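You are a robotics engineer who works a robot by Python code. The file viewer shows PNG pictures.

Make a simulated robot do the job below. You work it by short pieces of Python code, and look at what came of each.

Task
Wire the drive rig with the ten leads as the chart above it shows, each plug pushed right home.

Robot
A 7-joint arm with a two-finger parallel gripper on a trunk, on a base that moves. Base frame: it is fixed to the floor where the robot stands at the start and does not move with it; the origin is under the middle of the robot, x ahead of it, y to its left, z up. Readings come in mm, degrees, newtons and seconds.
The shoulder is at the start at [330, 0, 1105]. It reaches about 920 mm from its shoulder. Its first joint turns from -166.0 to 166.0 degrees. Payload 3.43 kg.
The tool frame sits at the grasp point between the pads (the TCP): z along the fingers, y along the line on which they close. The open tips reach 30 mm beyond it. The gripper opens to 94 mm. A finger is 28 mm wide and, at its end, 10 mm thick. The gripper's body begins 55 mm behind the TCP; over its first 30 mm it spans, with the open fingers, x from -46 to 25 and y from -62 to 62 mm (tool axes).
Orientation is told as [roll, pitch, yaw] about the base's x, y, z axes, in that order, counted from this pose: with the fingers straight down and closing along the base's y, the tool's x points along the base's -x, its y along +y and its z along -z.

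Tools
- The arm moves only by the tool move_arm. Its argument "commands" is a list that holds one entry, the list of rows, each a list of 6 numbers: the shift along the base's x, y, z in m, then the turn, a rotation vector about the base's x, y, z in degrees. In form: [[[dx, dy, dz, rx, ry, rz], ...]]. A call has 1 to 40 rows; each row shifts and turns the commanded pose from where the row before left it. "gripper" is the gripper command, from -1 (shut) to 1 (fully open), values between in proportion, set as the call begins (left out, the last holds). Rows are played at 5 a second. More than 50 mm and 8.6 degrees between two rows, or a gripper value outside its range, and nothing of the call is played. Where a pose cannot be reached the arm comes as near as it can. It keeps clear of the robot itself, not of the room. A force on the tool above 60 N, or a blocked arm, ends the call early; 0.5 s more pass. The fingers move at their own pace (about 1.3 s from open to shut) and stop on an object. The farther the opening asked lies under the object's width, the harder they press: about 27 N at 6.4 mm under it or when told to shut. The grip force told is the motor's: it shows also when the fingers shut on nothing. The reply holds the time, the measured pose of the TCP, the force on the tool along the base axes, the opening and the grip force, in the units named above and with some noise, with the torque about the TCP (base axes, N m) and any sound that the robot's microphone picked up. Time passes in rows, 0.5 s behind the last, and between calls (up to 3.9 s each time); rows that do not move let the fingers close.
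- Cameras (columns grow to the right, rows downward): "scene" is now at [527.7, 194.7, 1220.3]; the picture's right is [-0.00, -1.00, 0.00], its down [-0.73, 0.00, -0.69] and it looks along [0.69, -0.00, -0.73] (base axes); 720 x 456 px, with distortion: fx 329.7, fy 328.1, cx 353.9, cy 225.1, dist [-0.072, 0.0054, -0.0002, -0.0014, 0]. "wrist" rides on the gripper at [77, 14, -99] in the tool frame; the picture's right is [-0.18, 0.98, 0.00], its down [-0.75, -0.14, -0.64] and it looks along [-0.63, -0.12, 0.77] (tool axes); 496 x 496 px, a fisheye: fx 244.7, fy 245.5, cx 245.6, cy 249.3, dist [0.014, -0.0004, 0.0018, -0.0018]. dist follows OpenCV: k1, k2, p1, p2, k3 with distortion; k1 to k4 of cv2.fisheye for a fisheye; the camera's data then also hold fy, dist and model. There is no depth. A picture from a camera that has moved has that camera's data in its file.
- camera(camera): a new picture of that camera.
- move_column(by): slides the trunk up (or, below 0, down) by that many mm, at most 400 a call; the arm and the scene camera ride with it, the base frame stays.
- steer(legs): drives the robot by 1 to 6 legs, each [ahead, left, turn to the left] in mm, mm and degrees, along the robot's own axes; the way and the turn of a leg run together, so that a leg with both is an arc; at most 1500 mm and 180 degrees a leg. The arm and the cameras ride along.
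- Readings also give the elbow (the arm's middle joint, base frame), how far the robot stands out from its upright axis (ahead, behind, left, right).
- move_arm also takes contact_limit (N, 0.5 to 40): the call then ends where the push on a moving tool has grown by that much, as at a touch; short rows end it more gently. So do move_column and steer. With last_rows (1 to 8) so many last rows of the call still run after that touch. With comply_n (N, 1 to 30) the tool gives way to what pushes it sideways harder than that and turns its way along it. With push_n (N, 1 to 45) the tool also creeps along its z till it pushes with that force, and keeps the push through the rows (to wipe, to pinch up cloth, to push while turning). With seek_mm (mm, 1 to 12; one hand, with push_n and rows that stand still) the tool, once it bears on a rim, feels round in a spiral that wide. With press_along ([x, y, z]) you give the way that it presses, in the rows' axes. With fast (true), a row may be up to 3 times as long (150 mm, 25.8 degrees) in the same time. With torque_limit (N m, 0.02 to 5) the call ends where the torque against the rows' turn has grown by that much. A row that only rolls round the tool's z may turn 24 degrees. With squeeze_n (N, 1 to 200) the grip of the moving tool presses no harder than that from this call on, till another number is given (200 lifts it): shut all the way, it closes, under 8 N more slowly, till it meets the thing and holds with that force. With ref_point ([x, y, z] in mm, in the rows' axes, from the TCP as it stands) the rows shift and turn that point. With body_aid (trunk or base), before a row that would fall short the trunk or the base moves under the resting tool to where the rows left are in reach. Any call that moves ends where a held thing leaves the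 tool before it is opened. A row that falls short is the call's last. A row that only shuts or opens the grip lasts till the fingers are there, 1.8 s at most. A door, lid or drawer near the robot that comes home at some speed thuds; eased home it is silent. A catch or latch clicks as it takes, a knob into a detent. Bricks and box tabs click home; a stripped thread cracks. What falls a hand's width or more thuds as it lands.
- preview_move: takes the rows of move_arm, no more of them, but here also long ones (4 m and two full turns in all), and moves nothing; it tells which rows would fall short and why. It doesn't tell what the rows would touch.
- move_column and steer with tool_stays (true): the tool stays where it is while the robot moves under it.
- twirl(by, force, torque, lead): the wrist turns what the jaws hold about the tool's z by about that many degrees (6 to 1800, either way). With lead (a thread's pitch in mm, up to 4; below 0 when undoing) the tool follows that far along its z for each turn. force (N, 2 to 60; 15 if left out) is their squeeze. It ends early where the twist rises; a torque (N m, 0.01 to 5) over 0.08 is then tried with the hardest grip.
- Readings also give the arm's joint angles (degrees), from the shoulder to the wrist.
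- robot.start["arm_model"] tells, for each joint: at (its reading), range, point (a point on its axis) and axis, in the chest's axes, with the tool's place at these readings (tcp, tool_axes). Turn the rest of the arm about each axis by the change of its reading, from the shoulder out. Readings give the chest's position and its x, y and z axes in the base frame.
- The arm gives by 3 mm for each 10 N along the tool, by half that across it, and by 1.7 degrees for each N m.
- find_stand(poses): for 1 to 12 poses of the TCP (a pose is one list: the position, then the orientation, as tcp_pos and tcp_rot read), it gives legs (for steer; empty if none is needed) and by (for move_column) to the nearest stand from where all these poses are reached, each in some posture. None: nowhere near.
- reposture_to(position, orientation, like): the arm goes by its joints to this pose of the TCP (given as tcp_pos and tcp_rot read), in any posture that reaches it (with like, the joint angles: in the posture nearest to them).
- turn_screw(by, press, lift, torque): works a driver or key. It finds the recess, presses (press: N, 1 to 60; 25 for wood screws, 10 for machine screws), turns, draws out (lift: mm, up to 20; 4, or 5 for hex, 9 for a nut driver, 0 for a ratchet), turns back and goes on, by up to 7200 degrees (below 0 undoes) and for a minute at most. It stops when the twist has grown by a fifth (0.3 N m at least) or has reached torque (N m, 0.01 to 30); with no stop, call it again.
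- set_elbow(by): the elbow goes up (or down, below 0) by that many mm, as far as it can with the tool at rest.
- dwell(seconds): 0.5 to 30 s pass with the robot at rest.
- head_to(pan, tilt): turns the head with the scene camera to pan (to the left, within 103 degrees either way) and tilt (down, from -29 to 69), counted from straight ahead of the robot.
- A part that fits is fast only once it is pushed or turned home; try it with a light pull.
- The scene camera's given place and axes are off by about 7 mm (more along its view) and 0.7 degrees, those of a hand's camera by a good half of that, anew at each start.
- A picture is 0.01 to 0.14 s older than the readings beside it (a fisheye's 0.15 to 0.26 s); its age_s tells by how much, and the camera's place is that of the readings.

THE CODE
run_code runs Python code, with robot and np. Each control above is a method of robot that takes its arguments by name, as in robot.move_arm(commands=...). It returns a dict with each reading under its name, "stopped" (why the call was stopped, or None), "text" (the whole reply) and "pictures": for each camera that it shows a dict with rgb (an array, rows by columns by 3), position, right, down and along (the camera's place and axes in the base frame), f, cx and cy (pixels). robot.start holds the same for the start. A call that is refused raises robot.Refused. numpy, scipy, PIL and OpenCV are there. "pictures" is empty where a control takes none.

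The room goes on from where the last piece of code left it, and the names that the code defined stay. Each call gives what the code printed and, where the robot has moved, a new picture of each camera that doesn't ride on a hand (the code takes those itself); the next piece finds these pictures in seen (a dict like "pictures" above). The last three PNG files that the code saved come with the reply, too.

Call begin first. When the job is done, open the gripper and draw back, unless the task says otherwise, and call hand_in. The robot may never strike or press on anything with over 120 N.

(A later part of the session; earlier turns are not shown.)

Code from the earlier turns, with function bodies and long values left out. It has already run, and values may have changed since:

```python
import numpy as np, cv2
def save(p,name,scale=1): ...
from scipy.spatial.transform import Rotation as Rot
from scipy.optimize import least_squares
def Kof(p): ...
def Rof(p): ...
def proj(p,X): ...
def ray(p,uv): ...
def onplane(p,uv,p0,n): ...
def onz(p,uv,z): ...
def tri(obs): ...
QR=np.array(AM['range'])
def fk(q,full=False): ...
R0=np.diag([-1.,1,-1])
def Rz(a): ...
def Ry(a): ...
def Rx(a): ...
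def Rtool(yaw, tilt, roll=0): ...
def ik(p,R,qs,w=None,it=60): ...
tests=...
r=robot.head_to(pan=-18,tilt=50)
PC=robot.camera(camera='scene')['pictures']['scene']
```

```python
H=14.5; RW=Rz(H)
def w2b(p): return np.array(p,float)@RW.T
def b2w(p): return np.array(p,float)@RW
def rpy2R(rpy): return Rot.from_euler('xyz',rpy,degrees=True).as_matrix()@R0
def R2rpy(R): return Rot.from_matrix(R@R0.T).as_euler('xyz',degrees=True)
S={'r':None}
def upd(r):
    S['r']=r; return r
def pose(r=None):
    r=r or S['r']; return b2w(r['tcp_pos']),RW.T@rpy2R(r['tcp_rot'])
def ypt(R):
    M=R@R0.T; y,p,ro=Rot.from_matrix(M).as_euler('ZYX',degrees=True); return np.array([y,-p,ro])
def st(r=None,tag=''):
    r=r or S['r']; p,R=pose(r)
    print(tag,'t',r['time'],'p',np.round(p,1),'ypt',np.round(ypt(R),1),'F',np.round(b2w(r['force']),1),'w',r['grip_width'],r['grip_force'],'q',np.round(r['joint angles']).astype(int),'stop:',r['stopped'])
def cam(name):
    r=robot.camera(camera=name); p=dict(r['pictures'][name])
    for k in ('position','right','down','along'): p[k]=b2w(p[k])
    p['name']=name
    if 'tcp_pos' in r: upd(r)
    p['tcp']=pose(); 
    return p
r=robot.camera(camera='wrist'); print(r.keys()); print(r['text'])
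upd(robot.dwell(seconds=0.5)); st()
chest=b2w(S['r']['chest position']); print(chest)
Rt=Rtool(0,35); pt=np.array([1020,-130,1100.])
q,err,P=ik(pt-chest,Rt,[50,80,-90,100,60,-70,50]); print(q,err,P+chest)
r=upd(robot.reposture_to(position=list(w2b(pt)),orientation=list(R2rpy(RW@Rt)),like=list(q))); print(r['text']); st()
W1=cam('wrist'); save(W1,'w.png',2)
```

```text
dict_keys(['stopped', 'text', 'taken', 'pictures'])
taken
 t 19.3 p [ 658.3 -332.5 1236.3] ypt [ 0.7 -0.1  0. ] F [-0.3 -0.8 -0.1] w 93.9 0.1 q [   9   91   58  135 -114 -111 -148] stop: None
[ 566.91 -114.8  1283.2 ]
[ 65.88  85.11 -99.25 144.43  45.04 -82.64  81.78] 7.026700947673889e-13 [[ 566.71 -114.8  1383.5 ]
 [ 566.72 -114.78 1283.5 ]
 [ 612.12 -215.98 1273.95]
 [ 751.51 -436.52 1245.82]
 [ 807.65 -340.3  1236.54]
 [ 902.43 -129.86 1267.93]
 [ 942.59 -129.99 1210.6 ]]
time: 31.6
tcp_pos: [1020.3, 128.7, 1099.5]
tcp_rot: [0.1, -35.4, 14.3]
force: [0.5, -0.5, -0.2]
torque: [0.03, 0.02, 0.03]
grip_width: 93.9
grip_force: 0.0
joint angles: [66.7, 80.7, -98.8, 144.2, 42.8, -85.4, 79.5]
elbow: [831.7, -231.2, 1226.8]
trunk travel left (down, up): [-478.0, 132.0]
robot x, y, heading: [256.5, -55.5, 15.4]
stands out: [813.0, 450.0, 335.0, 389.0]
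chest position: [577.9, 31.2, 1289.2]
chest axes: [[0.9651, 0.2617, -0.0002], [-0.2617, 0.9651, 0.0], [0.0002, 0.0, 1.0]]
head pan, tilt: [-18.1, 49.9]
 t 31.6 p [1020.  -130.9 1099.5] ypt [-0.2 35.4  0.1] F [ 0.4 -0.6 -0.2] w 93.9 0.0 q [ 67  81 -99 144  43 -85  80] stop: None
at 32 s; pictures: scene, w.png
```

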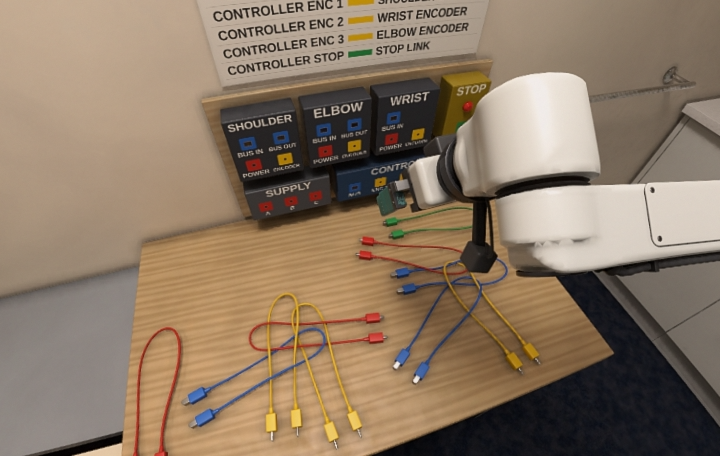

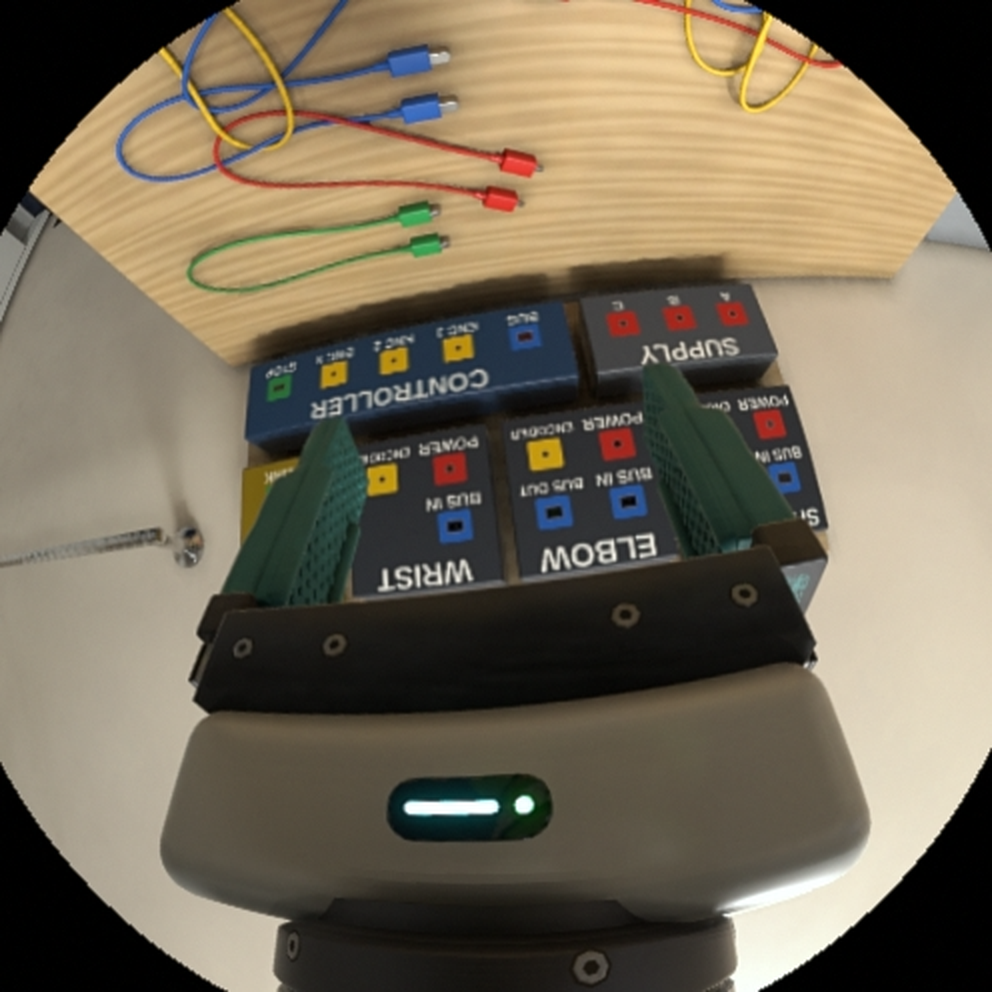

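```python
from scipy.spatial.transform import Slerp
def rows_between(p0,R0_,p1,R1,step=35,rstep=7):
    rv=Rot.from_matrix(R1@R0_.T).as_rotvec(degrees=True)
    n=max(1,int(np.ceil(max(np.linalg.norm(p1-p0)/step,np.linalg.norm(rv)/rstep))))
    return [list(np.r_[w2b(p1-p0)/1000/n,w2b(rv)/n]) for _ in range(n)]
def play(rows,**kw):
    rows=[[float(x) for x in r] for r in rows]
    for i in range(0,len(rows),40):
        r=upd(robot.move_arm(commands=[rows[i:i+40]],**kw))
        if r['stopped']: print('STOPPED:',r['stopped']); break
    S['extra']=extra(r)
    if S['extra']: print('  >>',S['extra'])
    return r
KNOWN=('time','tcp_pos','tcp_rot','force','torque','grip_width','grip_force','joint angles','elbow','trunk travel','robot x','stands out','chest','head pan')
def extra(r): return ' | '.join(l for l in r['text'].split('\n') if not l.startswith(KNOWN))
def goto(p=None,R=None,step=35,rstep=7,fine=0,**kw):
    p0,R0_=pose()
    p=p0 if p is None else np.array(p,float); R=R0_ if R is None else R
    r=play(rows_between(p0,R0_,p,R,step,rstep),**kw)
    for _ in range(fine):
        if r['stopped']: break
        p0,R0_=pose()
        if np.linalg.norm(p-p0)<0.25 and np.degrees(Rot.from_matrix(R@R0_.T).magnitude())<0.2: break
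        r=play(rows_between(p0,R0_,p,R,step,rstep))
    return r
def gcmd(w): return float(np.clip(w/94*2-1,-1,1))
def savew(p,name,scale=2,crop=None):
    a=p['rgb'][::-1,::-1]
    if crop: a=a[crop[1]:crop[3],crop[0]:crop[2]]
    save(np.ascontiguousarray(a),name,scale)
def wcam(wait=0.5):
    if wait: upd(robot.dwell(seconds=wait))
    return cam('wrist')
r=goto([1150,-130,1000],Rtool(0,45)); st(); print(r['pictures'].keys())
W2=wcam(); savew(W2,'w.png')
p,R=W2['tcp']; print((W2['position']-p)@R, R.T@Rof(W2))
save(cam('scene'),'a.png',2)
```

```text
>> joints allow a turn about the tool's z of: [150.0, -300.0]
 t 33.5 p [1149.9 -127.5  999.5] ypt [ 0.3 44.7 -0.2] F [ 1.   0.4 -1.1] w 93.9 0.0 q [  58   71 -107  116   22  -68   74] stop: None
dict_keys([])
[  77.38   15.02 -100.15] [[-0.18 -0.76 -0.63]
 [ 0.98 -0.14 -0.12]
 [-0.   -0.64  0.77]]
at 34 s; pictures: scene, w.png, a.png
```

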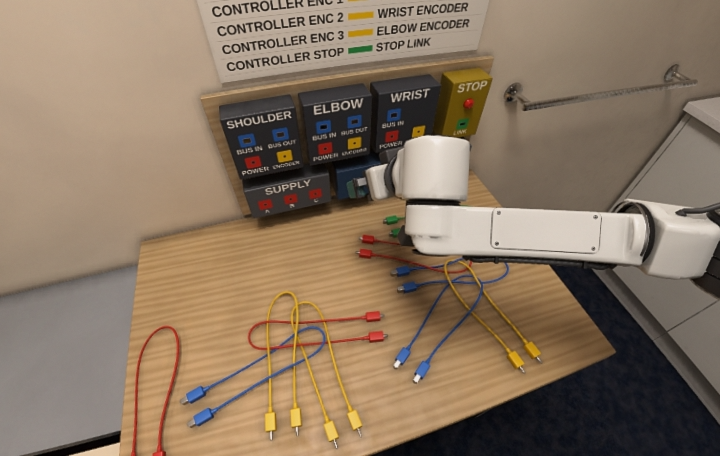

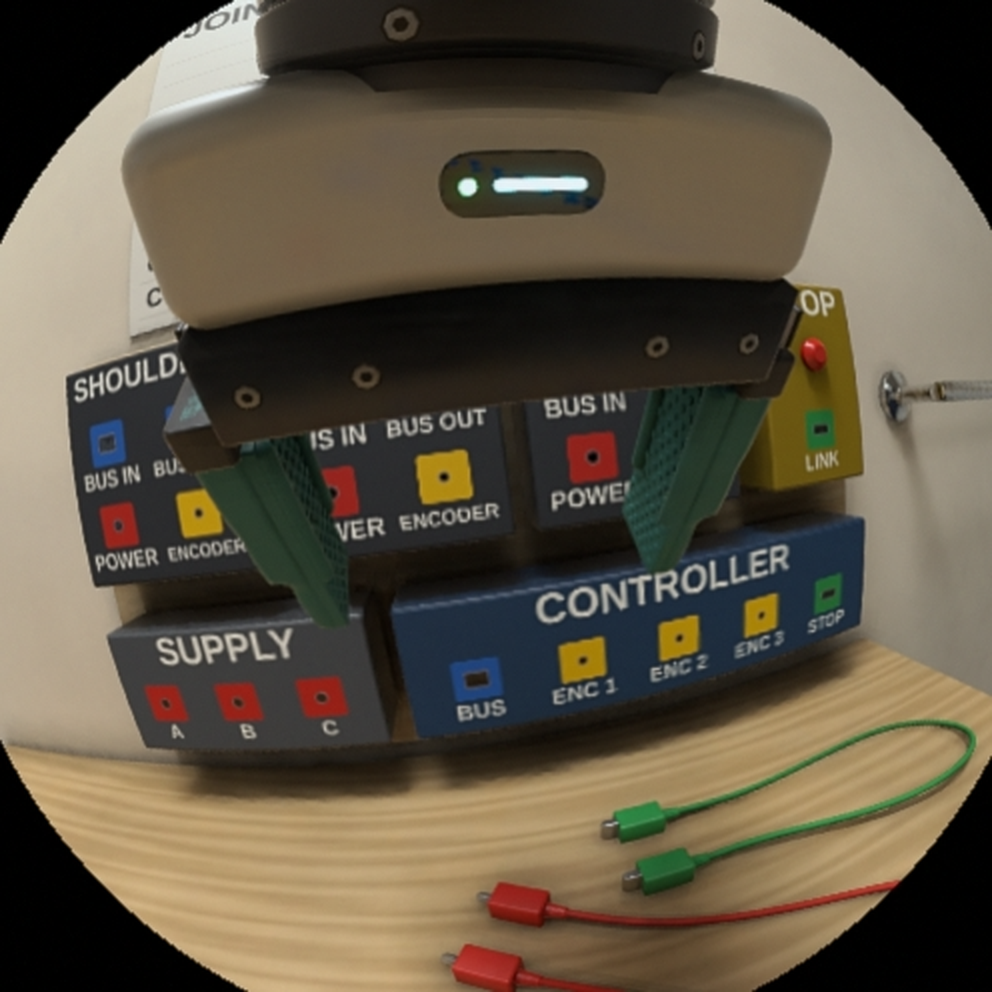

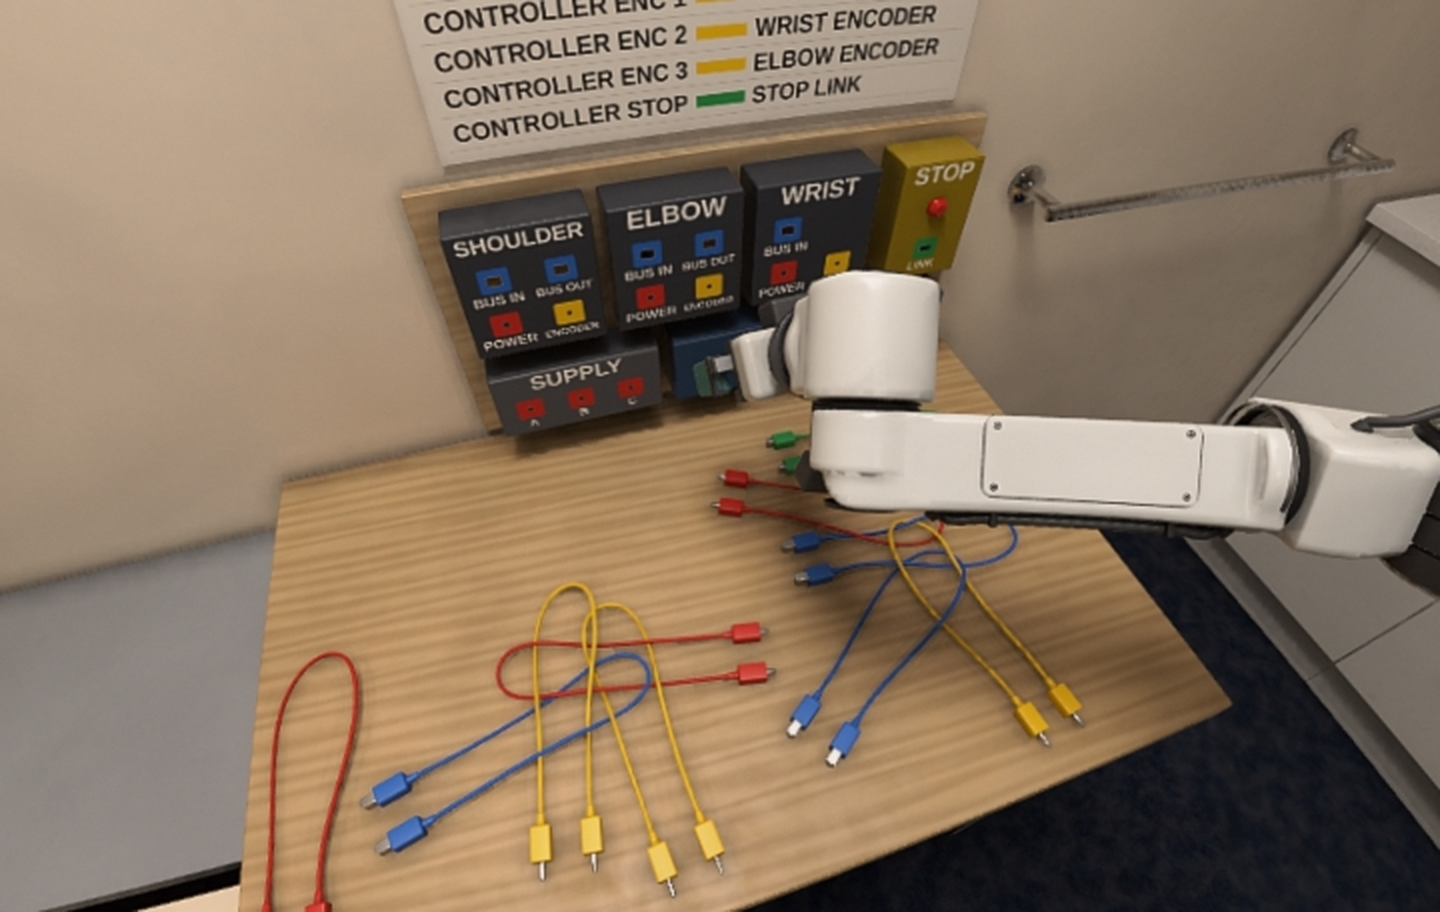

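```python
views=[W1,W2]
play([[0]*6],gripper=gcmd(20))
plan=[((1190,-130,940),(0,35,0)),((1190,-10,940),(0,35,0)),((1190,90,940),(0,35,0)),((1190,70,1020),(0,38,0)),((1190,70,1090),(0,38,0)),((1190,-70,1090),(0,38,0)),((1190,-70,1020),(0,38,0)),
((1190,-210,1020),(0,38,0)),((1190,-210,1090),(0,38,0)),((1175,-310,1030),(0,38,0)),((1190,-330,940),(0,35,0)),((1190,-230,940),(0,35,0)),
((1170,-200,1000),(30,35,0)),((1170,-100,1000),(-30,35,0)),((1170,-100,1020),(0,35,22)),((1170,-130,1020),(0,35,-22)),((1150,-130,1050),(0,15,0)),((1170,0,1020),(20,30,0)),((1150,-130,1050),(0,35,0))]
for p,a in plan:
    r=goto(p,Rtool(*a)); 
    if r['stopped']: break
    views.append(wcam()); st()
import pickle; pickle.dump(views,open('views.pkl','wb'))
savew(views[2],'w.png'); savew(views[7],'w2.png')
```

```text
>> mean force: [-0.02, -0.02, 0.16] | joints allow a turn about the tool's z of: [150.0, -300.0]
  >> joints allow a turn about the tool's z of: [150.0, -290.0]
 t 37.2 p [1189.1 -130.6  941.6] ypt [ 0.1 35.3 -0.1] F [ 0.5 -0.2  0.4] w 19.7 0.0 q [  50   71 -106  102   34  -62   68] stop: None
  >> joints allow a turn about the tool's z of: [140.0, -290.0]
 t 38.9 p [1188.8   -8.   940.7] ypt [ 0.1 34.7 -0. ] F [ 0.  -0.6  0.1] w 19.7 0.1 q [  36   69 -103   99   32  -70   77] stop: None
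  >> joints allow a turn about the tool's z of: [130.0, -290.0]
 t 40.4 p [1191.9   89.1  939.9] ypt [ 0.1 34.7 -0. ] F [-0.5  0.1  0.2] w 19.7 0.1 q [  22   69 -101   91   33  -73   82] stop: None
  >> joints allow a turn about the tool's z of: [140.0, -290.0]
 t 42.0 p [1190.9   67.5 1017.3] ypt [-0.4 38.2  0.3] F [-0.4  0.3  0.4] w 19.7 0.0 q [ 26  74 -98 100  34 -78  82] stop: None
  >> joints allow a turn about the tool's z of: [190.0, -220.0]
 t 43.6 p [1191.8   70.3 1090.4] ypt [-0.  38.  -0.4] F [-0.  -0.8  0.9] w 19.7 0.1 q [ 25  79 -91 103  42 -84  80] stop: None
  >> joints allow a turn about the tool's z of: [210.0, -180.0]
 t 45.5 p [1185.7  -69.5 1091.5] ypt [-0.  38.2  0.5] F [-0.9 -0.5 -0.4] w 19.7 0.0 q [ 45  79 -92 112  43 -78  71] stop: None
  >> joints allow a turn about the tool's z of: [220.0, -290.0]
 t 47.0 p [1192.6  -68.7 1020.2] ypt [ 0.4 38.1 -0.2] F [-0.1 -0.1  0. ] w 19.7 0.1 q [ 44  73 -98 107  36 -73  72] stop: None
  >> joints allow a turn about the tool's z of: [260.0, -290.0]
 t 48.9 p [1188.9 -208.7 1021.8] ypt [-0.3 37.6 -0.1] F [ 0.2  0.3 -0.7] w 19.7 0.0 q [ 60  75 -99 107  42 -64  58] stop: None
  >> joints allow a turn about the tool's z of: [240.0, -180.0]
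 t 50.3 p [1192.3 -211.8 1085.5] ypt [-0.5 38.3  0.3] F [0.4 0.4 0.3] w 19.7 0.0 q [ 60  82 -94 110  49 -67  58] stop: None
  >> joints allow a turn about the tool's z of: [260.0, -280.0]
 t 51.9 p [1173.6 -307.9 1030.4] ypt [ 0.3 37.9 -0.3] F [0.1 0.1 0. ] w 19.7 0.2 q [ 70  77 -98 106  48 -58  46] stop: None
  >> joints allow a turn about the tool's z of: [170.0, -270.0]
 t 53.5 p [1189.3 -333.5  944. ] ypt [ 0.  35.2  0.2] F [-0.3 -0.1 -0.4] w 19.7 0.1 q [  67   71 -102   93   48  -51   40] stop: None
  >> joints allow a turn about the tool's z of: [160.0, -280.0]
 t 55.0 p [1191.7 -227.9  938.5] ypt [ 0.4 35.  -0.1] F [-0.7 -1.1 -0.3] w 19.7 0.0 q [  60   68 -102   99   39  -58   54] stop: None
  >> joints allow a turn about the tool's z of: [180.0, -340.0]
 t 56.9 p [1169.4 -204.6 1000. ] ypt [29.5 34.6  0.1] F [ 0.3 -0.5 -0.7] w 19.7 0.1 q [  63   81 -102  106   66  -48   21] stop: None
  >> joints allow a turn about the tool's z of: [130.0, -300.0]
 t 59.7 p [1167.7  -97.5  998.2] ypt [-29.7  34.9   0. ] F [-0.6  0.7  0.3] w 19.7 0.0 q [ 40  68 -96 105  33 -94  95] stop: None
  >> joints allow a turn about the tool's z of: [140.0, -360.0]
 t 61.9 p [1173.  -100.4 1021.8] ypt [-15.   32.1  26.1] F [-0.  -0.1 -0.3] w 19.7 0.0 q [ 56  66 -92 111  48 -61  66] stop: None
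  >> joints allow a turn about the tool's z of: [160.0, -270.0]
 t 64.3 p [1169.  -131.9 1019.6] ypt [ 14.8  32.5 -26.1] F [-0.3 -0.3 -0.6] w 19.7 0.1 q [  45   80 -106  110   34  -86   67] stop: None
  >> joints allow a turn about the tool's z of: [130.0, -230.0]
 t 66.2 p [1150.1 -128.2 1049.4] ypt [ 0.2 14.9 -0. ] F [-0.7  0.3  0.6] w 19.7 0.0 q [ 48  80 -89 107  68 -86  59] stop: None
  >> joints allow a turn about the tool's z of: [230.0, -270.0]
 t 68.0 p [1169.3    1.5 1021.4] ypt [20.1 29.9  0.1] F [-0.1 -0.6  0.8] w 19.7 0.1 q [ 39  75 -95 108  50 -72  53] stop: None
  >> joints allow a turn about the tool's z of: [220.0, -190.0]
 t 69.6 p [1151.4 -128.6 1049.5] ypt [-0.  35.2 -0.2] F [ 0.2 -0.3 -0.2] w 19.7 0.0 q [ 55  73 -94 117  41 -78  66] stop: None
at 70 s; pictures: scene, w.png, w2.png
```

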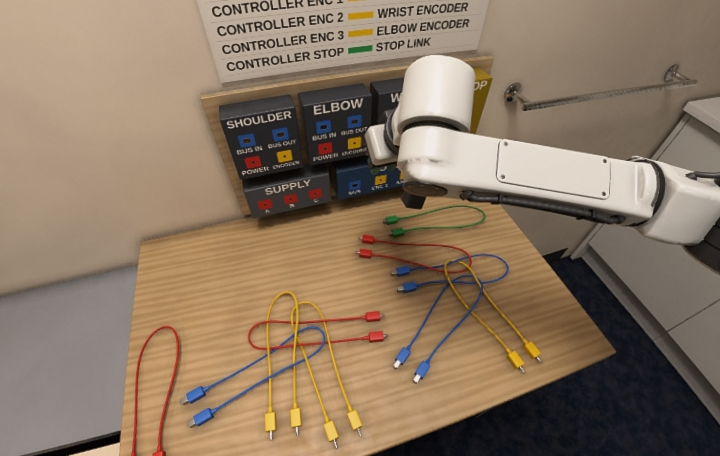

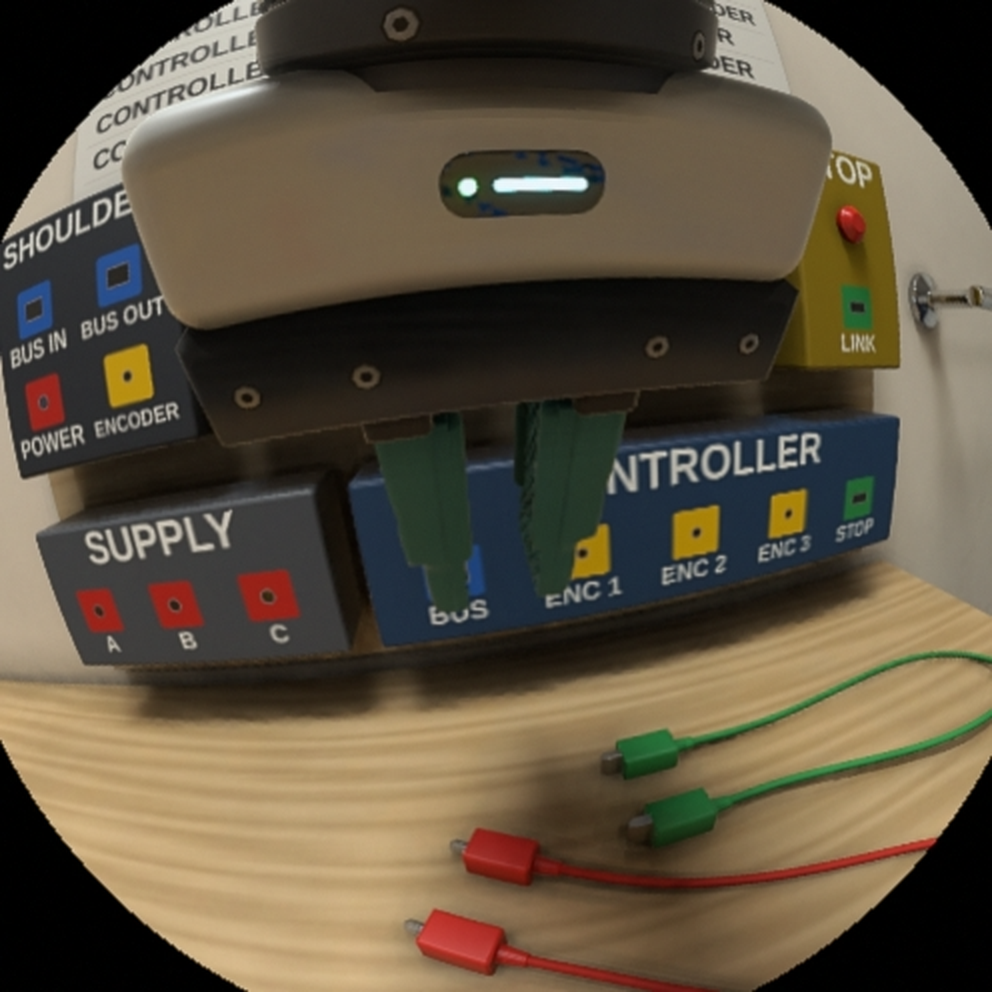

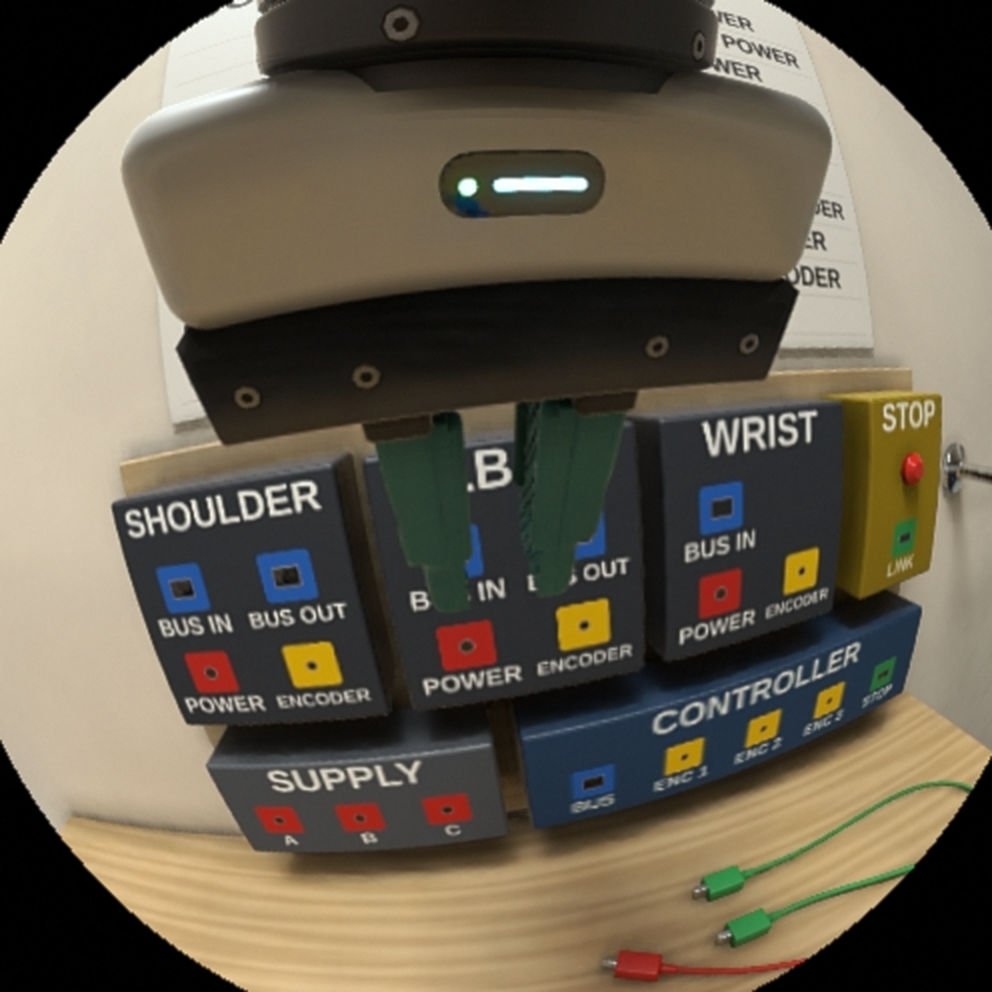

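```python
def rect(p,c,e1,e2,w,h,res,interp=cv2.INTER_CUBIC):
    nx,ny=int(round(w/res)),int(round(h/res))
    u=(np.arange(nx)-(nx-1)/2)*res; v=(np.arange(ny)-(ny-1)/2)*res
    U,V=np.meshgrid(u,v)
    X=np.array(c,float)+U.reshape(-1,1)*np.array(e1,float)+V.reshape(-1,1)*np.array(e2,float)
    uv=proj(p,X).astype(np.float32).reshape(ny,nx,2)
    if p['model']=='radial':
        Xc=(X-p['position'])@Rof(p); bad=(Xc[:,2]<1)|(np.hypot(Xc[:,0],Xc[:,1])>1.8*Xc[:,2]); uv[bad.reshape(ny,nx)]=-10
    return cv2.remap(p['rgb'],uv[...,0],uv[...,1],interp,borderValue=0)
def to_w(p):
    p=dict(p)
    for k in ('position','right','down','along'): p[k]=b2w(p[k])
    return p
PCw=to_w(PC)
sp={'SHin':(493,280,'b'),'SHout':(560,268,'b'),'ELin':(646,253,'b'),'ELout':(709,242,'b'),'WRin':(788,229,'b'),'SHpow':(506,325,'r'),'SHenc':(569,312,'y'),'ELpow':(650,297,'r'),'ELenc':(708,286,'y'),'WRpow':(783,273,'r'),'WRenc':(837,263,'y'),'LINK':(925,247,'g'),
'A':(530,409,'r'),'B':(581,398,'r'),'C':(630,387,'r'),'BUS':(709,370,'b'),'ENC1':(761,359,'y'),'ENC2':(811,349,'y'),'ENC3':(858,339,'y'),'STOP':(905,329,'g')}
SK={k:onplane(PCw,np.array(v[:2])/2-.25,[1270,0,0],[1,0,0])[0] for k,v in sp.items()}
COL={k:v[2] for k,v in sp.items()}
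for k in SK: print(k,SK[k])
ims=[rect(views[i],[1270,-130,970],[0,-1,0],[0,0,-1],560,260,0.5) for i in (7,2)]
save(np.vstack(ims),'a.png')
```

```text
SHin [1270.     92.76 1054.26]
SHout [1270.     33.81 1053.94]
ELin [1270.    -44.79 1053.59]
ELout [1270.   -104.9  1053.69]
WRin [1270.   -183.92 1053.38]
SHpow [1270.     92.8  1003.93]
SHenc [1270.     33.5  1004.73]
ELpow [1270.    -45.2  1004.18]
ELenc [1270.   -103.88 1004.34]
WRpow [1270.   -183.21 1003.4 ]
WRenc [1270.   -243.05 1003.73]
LINK [1270.   -346.4  1004.38]
A [1270.     93.47  890.6 ]
B [1270.     38.8   890.48]
C [1270.    -15.09  891.1 ]
BUS [1270.   -104.96  891.21]
ENC1 [1270.   -166.59  891.14]
ENC2 [1270.   -228.11  890.26]
ENC3 [1270.   -288.05  890.47]
STOP [1270.   -350.34  890.78]
at 70 s; pictures: a.png
```

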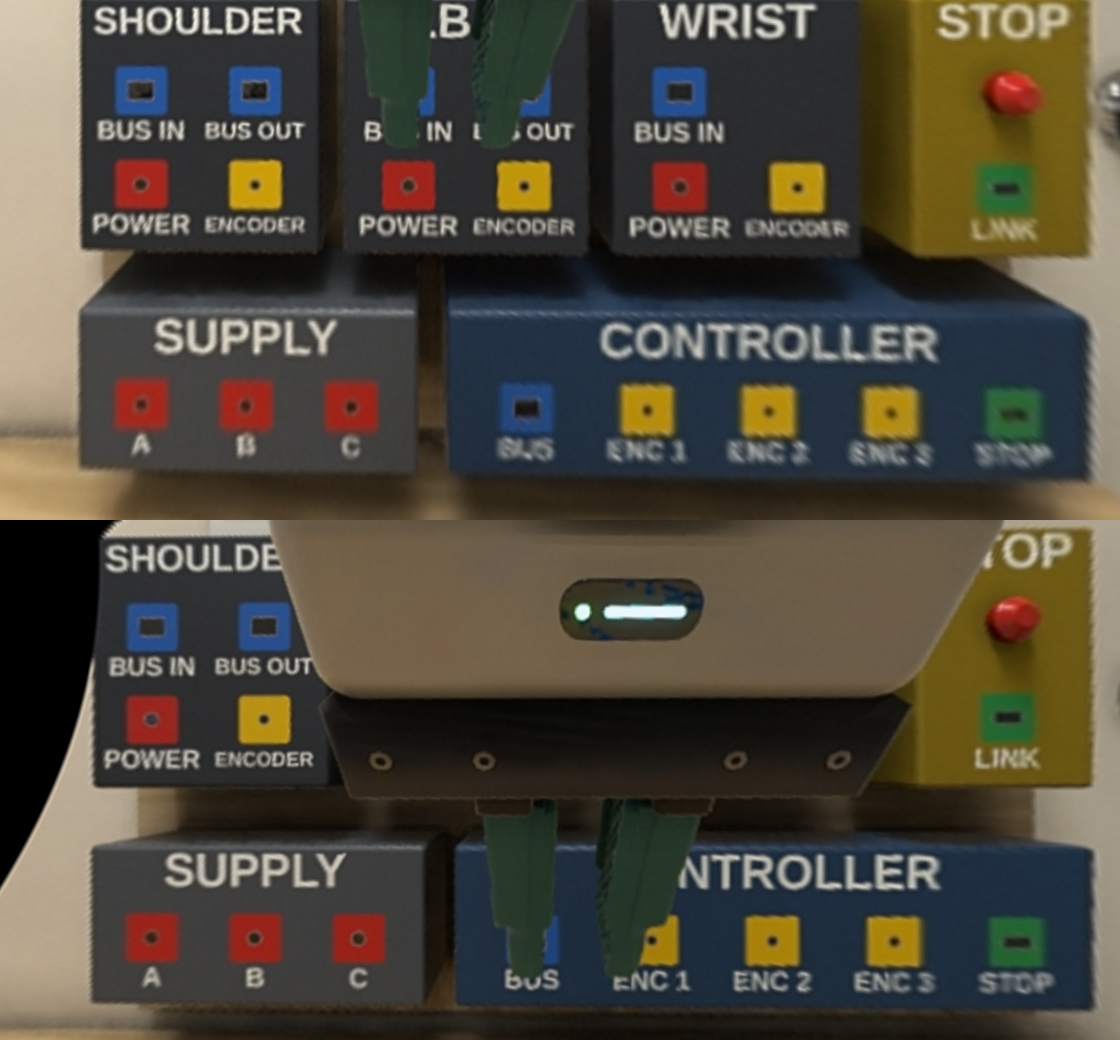

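```python
from scipy import ndimage as ndi
def score(im,c):
    f=im.astype(float); r,g,b=f[...,0],f[...,1],f[...,2]
    if c=='r': return r-np.maximum(g,b)
    if c=='y': return np.minimum(r,g)-b
    if c=='g': return g-r
    return b-r
def det_socket(p,k,X,res=0.25,win=50):
    uv=proj(p,X)[0]
    if np.hypot(uv[0]-246,uv[1]-249)>262 or min(uv)<15 or max(uv)>481: return None
    im=rect(p,X,[0,-1,0],[0,0,-1],win,win,res); s=ndi.gaussian_filter(score(im,COL[k]),1)
    hi=np.percentile(s,88); lo=np.percentile(s,35)
    if hi-lo<25: return None
    m=s>(hi+lo)/2
    lab,n=ndi.label(m)
    if n==0: return None
    i=np.argmax(ndi.sum(m,lab,range(1,n+1)))+1; m=lab==i; mf=ndi.binary_fill_holes(m)
    area=mf.sum()*res*res; ys,xs=np.nonzero(mf)
    if not(540<area<800): return None
    if xs.min()==0 or ys.min()==0 or xs.max()==mf.shape[1]-1 or ys.max()==mf.shape[0]-1: return None
    inner=ndi.binary_erosion(mf,iterations=int(3.5/res))
    w=np.clip(np.median(s[m])-s-0.25*(hi-lo),0,0.4*(hi-lo))*inner
    if w.sum()<1: return None
    cy,cx=ndi.center_of_mass(w); qy,qx=ndi.center_of_mass(mf); c0=(mf.shape[0]-1)/2
    if np.hypot(cx-qx,cy-qy)*res>1.2: return None
    Xh=X+np.array([0,-(cx-c0)*res,-(cy-c0)*res]); Xq=X+np.array([0,-(qx-c0)*res,-(qy-c0)*res])
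    return proj(p,Xh)[0],proj(p,Xq)[0],area
def corr(p,x):
    q=dict(p); Rc=Rof(p); q['position']=p['position']+Rc@x[:3]; Rn=Rc@Rot.from_rotvec(np.radians(x[3:6])).as_matrix()
    q['right'],q['down'],q['along']=Rn.T; return q
names=list(SK); xc=np.zeros(6)
for itn in range(2):
    obs=[]
    for i,p in enumerate(views):
        for j,k in enumerate(names):
            d=det_socket(corr(p,xc),k,SK[k])
            if d is not None: obs.append((i,j,d[0],d[1],d[2]))
    I=np.array([o[0] for o in obs]); Jx=np.array([o[1] for o in obs]); UV=np.array([(o[2]+o[3])/2 for o in obs])
    def resf(x):
        X=x[6:].reshape(-1,3); out=np.zeros((len(obs),2))
        for i,p in enumerate(views):
            m=I==i
            if m.any(): out[m]=proj(corr(p,x[:6]),X[Jx[m]])-UV[m]
        return np.r_[out.ravel(),x[:3]/20,x[3:6]/2]
    sol=least_squares(resf,np.r_[xc,np.array([SK[k] for k in names]).ravel()],loss='soft_l1',f_scale=0.5)
    xc=sol.x[:6]; SK={k:sol.x[6+3*j:9+3*j] for j,k in enumerate(names)}
    e=resf(sol.x)[:-6].reshape(-1,2); print(len(obs),xc,np.sqrt((e**2).mean()))
for j,k in enumerate(names): print(k,SK[k],(Jx==j).sum())
for i in range(len(views)): print(i,(I==i).sum(),e[I==i].mean(0),e[I==i].std(0))
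```

```text
133 [-2.92  1.8  -4.66  0.16  0.05  0.04] 0.43819798044616004
247 [-2.8   1.23 -4.19  0.05  0.08  0.06] 0.440397340172027
SHin [1277.14  100.15  967.98] 0
SHout [1276.04   23.13 1052.33] 7
ELin [1275.25  -56.83 1051.82] 6
ELout [1274.94 -116.79 1051.23] 5
WRin [1274.22 -197.23 1051.68] 6
SHpow [1276.69   83.13 1002.76] 12
SHenc [1275.95   23.26 1003.  ] 12
ELpow [1275.49  -56.72 1002.68] 12
ELenc [1274.68 -116.68 1002.59] 11
WRpow [1273.52 -196.85 1002.6 ] 11
WRenc [1272.73 -256.76 1002.73] 13
LINK [1270.73 -361.11 1003.06] 12
A [1276.69   83.31  887.6 ] 17
B [1276.22   28.39  887.46] 18
C [1275.55  -26.67  887.52] 19
BUS [1274.17 -117.8   887.66] 19
ENC1 [1273.25 -179.81  887.7 ] 19
ENC2 [1272.2 -241.7  888. ] 19
ENC3 [1271.32 -303.6   888.15] 15
STOP [1270.78 -365.56  888.  ] 14
0 16 [ 0.01 -0.24] [0.1 0.1]
1 13 [-0.07  0.28] [0.44 0.26]
2 10 [ 0.31 -0.5 ] [0.14 0.28]
3 7 [ 1.41 -0.14] [0.35 0.13]
4 8 [-0.16 -1.06] [0.11 0.18]
5 12 [-0.19  0.5 ] [0.2  0.18]
6 14 [0.07 0.15] [0.25 0.22]
7 17 [-0.33 -0.36] [0.51 0.31]
8 12 [ 0.02 -0.14] [0.13 0.22]
9 13 [-0.02 -0.25] [0.15 0.12]
10 18 [0.25 0.09] [0.16 0.19]
11 12 [0.3  0.32] [0.12 0.15]
12 5 [-0.56  0.26] [0.16 0.11]
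13 8 [-0.05  0.1 ] [0.06 0.31]
14 11 [-0.19  0.19] [0.78 0.34]
15 10 [-0.12 -0.46] [0.26 0.37]
16 12 [-0.5   0.78] [0.19 0.24]
17 12 [-0.25  0.17] [0.11 0.1 ]
18 12 [ 0.27 -0.26] [0.21 0.12]
19 10 [0.01 0.71] [0.12 0.18]
20 15 [ 0.01 -0.16] [0.09 0.12]
at 70 s; pictures: none, as the robot has not moved
```

```python
SK['SHin']=np.array([1276.7,83.1,1052.2])
dH=-0.75; M=Rz(dH)
def reframe(p):
    for k in ('position','right','down','along'): p[k]=p[k]@M
    if 'tcp' in p: p['tcp']=(p['tcp'][0]@M,M.T@p['tcp'][1])
for p in views: reframe(p)
SK={k:v@M for k,v in SK.items()}; H=H+dH; RW=Rz(H)
obs=[]
for i,p in enumerate(views):
    for j,k in enumerate(names):
        d=det_socket(corr(p,xc),k,SK[k])
        if d is not None: obs.append((i,j,d[0],d[1],d[2]))
I=np.array([o[0] for o in obs]); Jx=np.array([o[1] for o in obs]); UV=np.array([(o[2]+o[3])/2 for o in obs])
nv=len(views)
def resf2(x):
    X=x[6:66].reshape(-1,3); D=x[66:].reshape(-1,6); out=np.zeros((len(obs),2))
    for i,p in enumerate(views):
        m=I==i
        if m.any(): out[m]=proj(corr(p,x[:6]+D[i]),X[Jx[m]])-UV[m]
    return np.r_[out.ravel()/0.2,x[:3]/4,x[3:6]/0.4,(D[:,:3]/0.4).ravel(),(D[:,3:]/0.1).ravel()]
sol=least_squares(resf2,np.r_[xc,np.array([SK[k] for k in names]).ravel(),np.zeros(nv*6)])
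xc=sol.x[:6]; SK={k:sol.x[6+3*j:9+3*j] for j,k in enumerate(names)}
print(xc,np.sqrt((resf2(sol.x)[:2*len(obs)]**2).mean())*0.2); print(sol.x[66:].reshape(-1,6).std(0))
cov=np.linalg.inv(sol.jac.T@sol.jac); print(np.sqrt(np.diag(cov))[:9])
for j,k in enumerate(names): print(k,SK[k],(Jx==j).sum())
print('side',np.sqrt(np.median([o[4] for o in obs])))
```

```text
[-1.7  -0.33 -4.47 -0.1   0.11  0.09] 0.0450948614145096
[0.27 0.34 0.49 0.06 0.07 0.06]
[0.52 0.69 0.59 0.08 0.06 0.06 0.74 0.63 0.75]
SHin [1275.08  101.19 1051.18] 8
SHout [1275.12   41.25 1051.14] 8
ELin [1274.99  -38.76 1051.07] 7
ELout [1275.06  -98.69 1050.99] 5
WRin [1275.12 -178.66 1051.11] 6
SHpow [1274.8   100.98 1002.21] 11
SHenc [1274.97   41.18 1002.15] 12
ELpow [1275.02  -38.73 1002.12] 12
ELenc [1275.09  -98.71 1002.13] 11
WRpow [1275.05 -178.6  1002.11] 11
WRenc [1275.11 -238.48 1002.07] 13
LINK [1275.09 -343.1  1002.06] 12
A [1274.8   100.97  887.37] 17
B [1274.88   46.03  887.32] 18
C [1275.01   -8.82  887.25] 19
BUS [1275.03  -99.75  887.32] 19
ENC1 [1275.08 -161.65  887.24] 19
ENC2 [1275.1  -223.51  887.24] 19
ENC3 [1275.   -285.29  887.34] 15
STOP [1275.02 -347.05  887.4 ] 15
side 26.433879775772606
at 70 s; pictures: none, as the robot has not moved
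```

```python
for k in SK: SK[k][0]=1275.0
XC={'wrist':xc.copy(),'scene':np.zeros(6)}
def cam(name,raw=False):
    r=robot.camera(camera=name); p=to_w(r['pictures'][name]); p['name']=name; p['tcp']=pose()
    return p if raw else corr(p,XC[name])
def extra(r): return ' | '.join(l for l in r['text'].split('\n') if not l.startswith(KNOWN+('joints allow',)))
def touch(d,dist,lim=3,step=1.5,**kw):
    d=np.array(d,float); n=int(np.ceil(dist/step))
    return play([list(w2b(d*dist/n)/1000)+[0,0,0]]*n,contact_limit=lim,**kw)
goto([1140,180,950],Rtool(0,0))
for tilt in (0,20,35):
    goto([1140,180,850],Rtool(0,tilt),fine=1); st()
    touch([0,0,-1],40,lim=3,step=1); st()
    upd(robot.dwell(seconds=0.5)); st(); print(S['r']['mean force'] if 'mean force' in S['r'] else S['r']['text'])
    if tilt==35: savew(cam('wrist'),'w.png'); save(cam('scene'),'a.png',2)
    goto([1140,180,860])
```

```text
t 73.5 p [1139.8  179.8  850.7] ypt [ 0.1  0.2 -0.3] F [ 0.7 -0.6  0.9] w 19.7 0.1 q [  0  66 -89  60  68 -79  63] stop: None
STOPPED: stopped in row 22: the force on the tool changed by as much as was asked; the commanded pose now lies on the row's line, as far along as the tool got
  >> stopped in row 22: the force on the tool changed by as much as was asked; the commanded pose now lies on the row's line, as far along as the tool got
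 t 78.3 p [1138.8  179.   830.8] ypt [ 0.   0.1 -0.1] F [-1.1  0.9  1.6] w 19.9 0.5 q [ -2  64 -89  56  68 -77  62] stop: stopped in row 22: the force on the tool changed by as much as was asked; the commanded pose now lies on the row's line, as far along as the tool got
 t 78.8 p [1139.   178.4  830.8] ypt [ 0.2  0.1 -0.1] F [-1.4  1.   2.2] w 19.9 0.7 q [ -2  64 -89  56  68 -77  61] stop: None
[-0.56, 1.25, 1.88]
 t 81.2 p [1140.8  180.3  848.6] ypt [-0.5 19.7  0.1] F [-0.3  0.4  0.4] w 19.5 0.0 q [  8  62 -97  77  44 -74  80] stop: None
STOPPED: stopped in row 19: the force on the tool changed by as much as was asked; the commanded pose now lies on the row's line, as far along as the tool got
  >> stopped in row 19: the force on the tool changed by as much as was asked; the commanded pose now lies on the row's line, as far along as the tool got
 t 85.5 p [1141.   180.7  832.7] ypt [-0.4 19.7  0. ] F [-0.5 -0.2  1.5] w 19.7 0.0 q [  7  61 -97  75  43 -72  80] stop: stopped in row 19: the force on the tool changed by as much as was asked; the commanded pose now lies on the row's line, as far along as the tool got
 t 86.0 p [1141.   180.7  832.7] ypt [-0.4 19.7  0. ] F [-0.7 -0.8  0.8] w 19.7 0.1 q [  7  61 -97  75  43 -72  80] stop: None
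[-0.37, -0.59, 1.81]
 t 88.2 p [1139.9  178.8  849.5] ypt [ 0.1 35.2  0.1] F [-0.5  0.   0. ] w 19.9 0.1 q [  11   59 -103   82   23  -72   91] stop: None
STOPPED: stopped in row 18: the force on the tool changed by as much as was asked; the commanded pose now lies on the row's line, as far along as the tool got
  >> stopped in row 18: the force on the tool changed by as much as was asked; the commanded pose now lies on the row's line, as far along as the tool got
 t 92.3 p [1138.   177.7  832.9] ypt [ 0.1 35.2  0.1] F [-0.5 -1.5  0.2] w 19.7 0.1 q [  11   58 -103   80   22  -71   91] stop: stopped in row 18: the force on the tool changed by as much as was asked; the commanded pose now lies on the row's line, as far along as the tool got
 t 92.8 p [1139.2  176.7  833. ] ypt [ 0.  35.2  0. ] F [-0.9 -1.3  1.1] w 19.5 0.0 q [  11   58 -103   80   22  -71   91] stop: None
[-0.68, -1.38, 1.52]
at 93 s; pictures: scene, w.png, a.png
```

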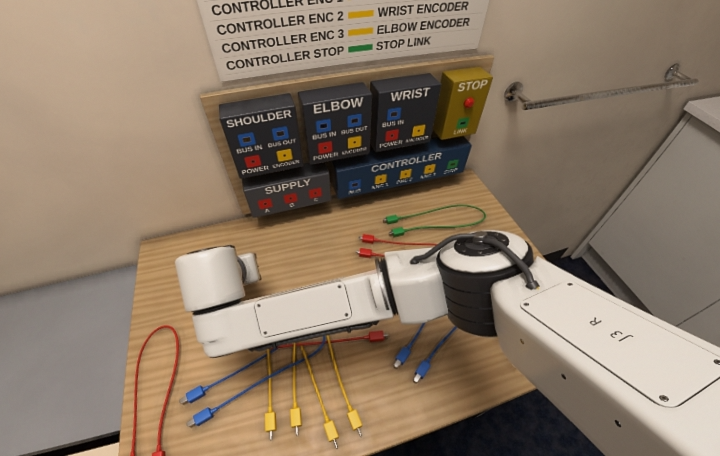

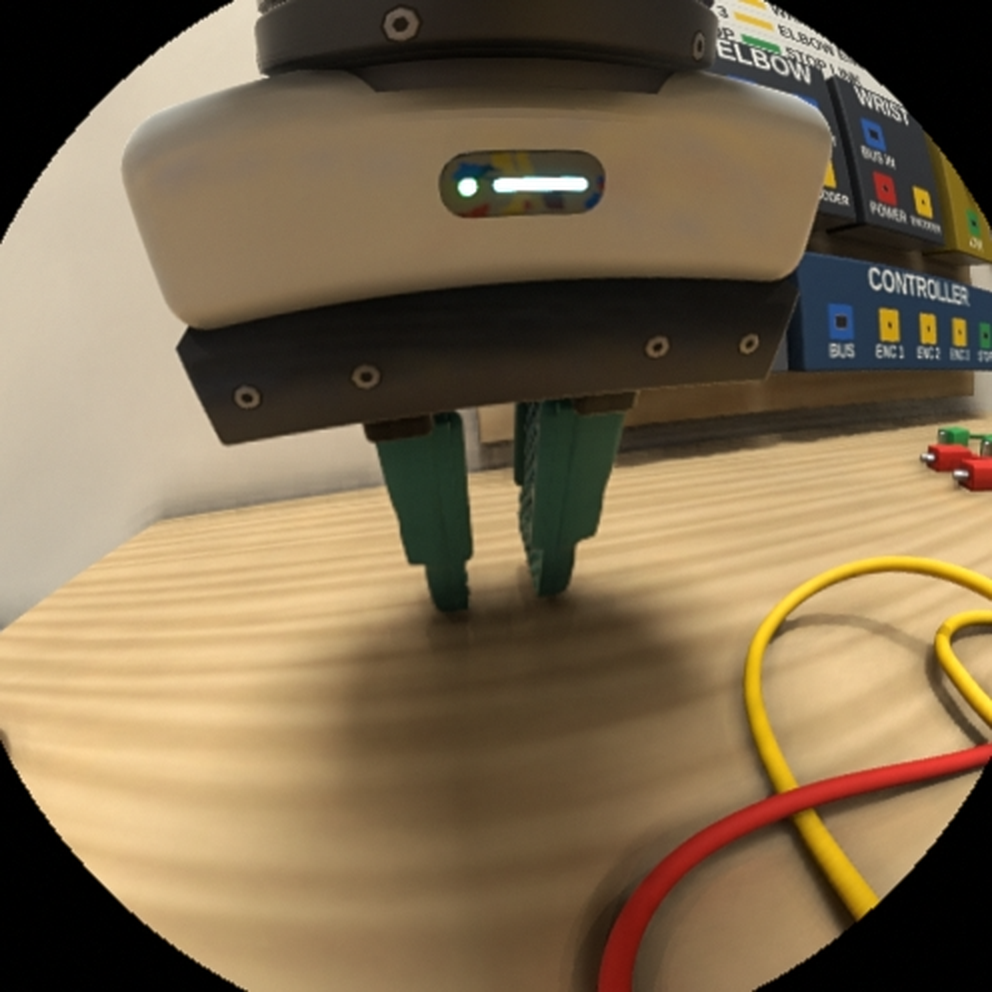

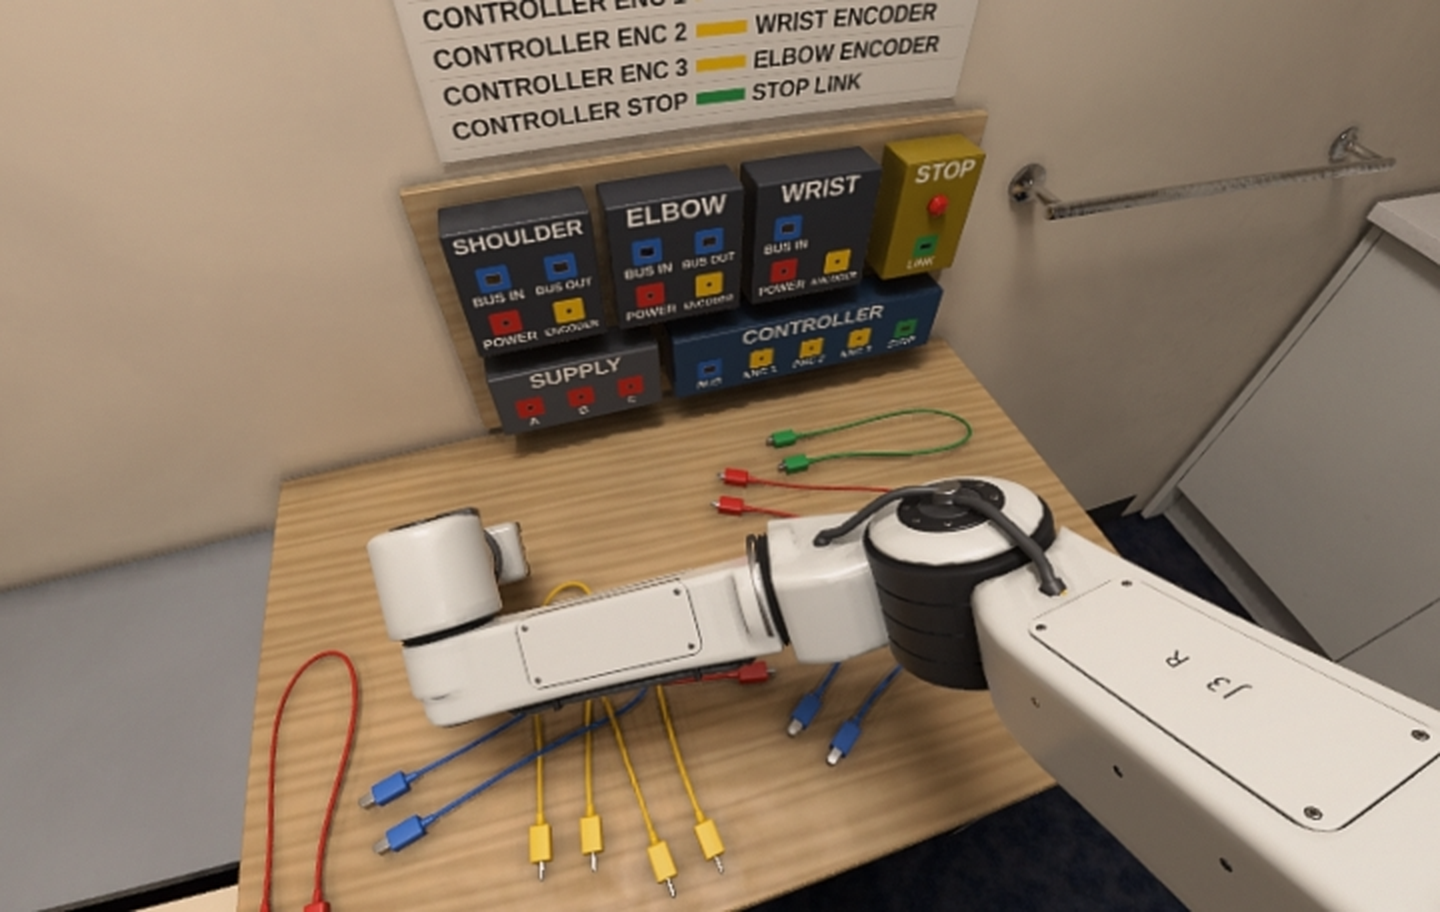

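```python
ZT=801.0
tv=[]
goto([1140,180,960],Rtool(0,0))
for p in [(1080,250,960),(1050,100,960),(1080,-50,960),(1180,-130,950),(1130,-260,960),(1030,-250,960),(1030,-100,960)]:
    r=goto(p,Rtool(0,-5)); tv.append(wcam()); st()
def top(p,c,w,h,res,z=None):
    return rect(p,[c[0],c[1],ZT+6 if z is None else z],[0,-1,0],[-1,0,0],w,h,res)
def grid(im,c,w,h,res,step=50):
    im=np.ascontiguousarray(im).copy(); ny,nx=im.shape[:2]
    for a in np.arange(np.ceil((c[0]-h/2)/step)*step,c[0]+h/2,step):
        y=int(round((c[0]-a)/res+(ny-1)/2)); cv2.line(im,(0,y),(8,y),(0,0,0),1); cv2.putText(im,str(int(a)),(10,y+4),0,0.4,(0,0,0),1,cv2.LINE_AA)
        for l in np.arange(np.ceil((c[1]-w/2)/step)*step,c[1]+w/2,step):
            x=int(round((c[1]-l)/res+(nx-1)/2)); cv2.drawMarker(im,(x,y),(0,0,0),0,5,1)
    for l in np.arange(np.ceil((c[1]-w/2)/step)*step,c[1]+w/2,step):
        x=int(round((c[1]-l)/res+(nx-1)/2)); cv2.putText(im,str(int(l)),(x-12,ny-5),0,0.4,(0,0,0),1,cv2.LINE_AA)
    return im
def topg(p,c,w,h,res,z=None,step=50): return grid(top(p,c,w,h,res,z),c,w,h,res,step)
save(topg(tv[1],(960,150),500,330,0.5),'a.png')
save(topg(tv[4],(1080,-240),440,400,0.45),'b.png')
save(topg(tv[6],(950,-150),460,300,0.45),'c.png')
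```

```text
t 96.6 p [1077.3  249.2  962.6] ypt [-0.2 -5.2 -0.1] F [ 0.4 -0.1  0.9] w 19.6 0.0 q [ -3  71 -80  74  74 -95  76] stop: None
 t 98.5 p [1051.8  101.1  961.8] ypt [-0.2 -5.2 -0.1] F [-0.2  0.8  0.4] w 19.6 0.1 q [  23   66  -84  101   72 -101   78] stop: None
 t 100.4 p [1079.   -50.1  959. ] ypt [ 0.3 -5.1 -0. ] F [-0.3  0.1  0.3] w 19.6 0.1 q [  40   66  -86  103   72 -101   62] stop: None
 t 102.2 p [1182.2 -130.7  950.3] ypt [ 0.3 -4.7  0.3] F [-0.3  0.2  0.5] w 19.6 0.0 q [ 34  71 -84  74  74 -94  40] stop: None
 t 104.0 p [1130.3 -256.1  958.5] ypt [-0.3 -4.8  0. ] F [-0.  -0.2 -0.6] w 19.6 0.0 q [ 52  70 -85  86  72 -97  34] stop: None
 t 105.5 p [1033.2 -252.8  958. ] ypt [-0.4 -5.2  0. ] F [0.3 0.1 0.1] w 19.6 0.1 q [ 67  70 -93 110  74 -98  45] stop: None
 t 107.4 p [1028.2 -102.4  960.6] ypt [ 0.1 -5.2 -0. ] F [ 0.3 -0.7  0.2] w 19.6 0.0 q [ 53  71 -94 116  75 -97  65] stop: None
at 107 s; pictures: scene, a.png, b.png, c.png
```

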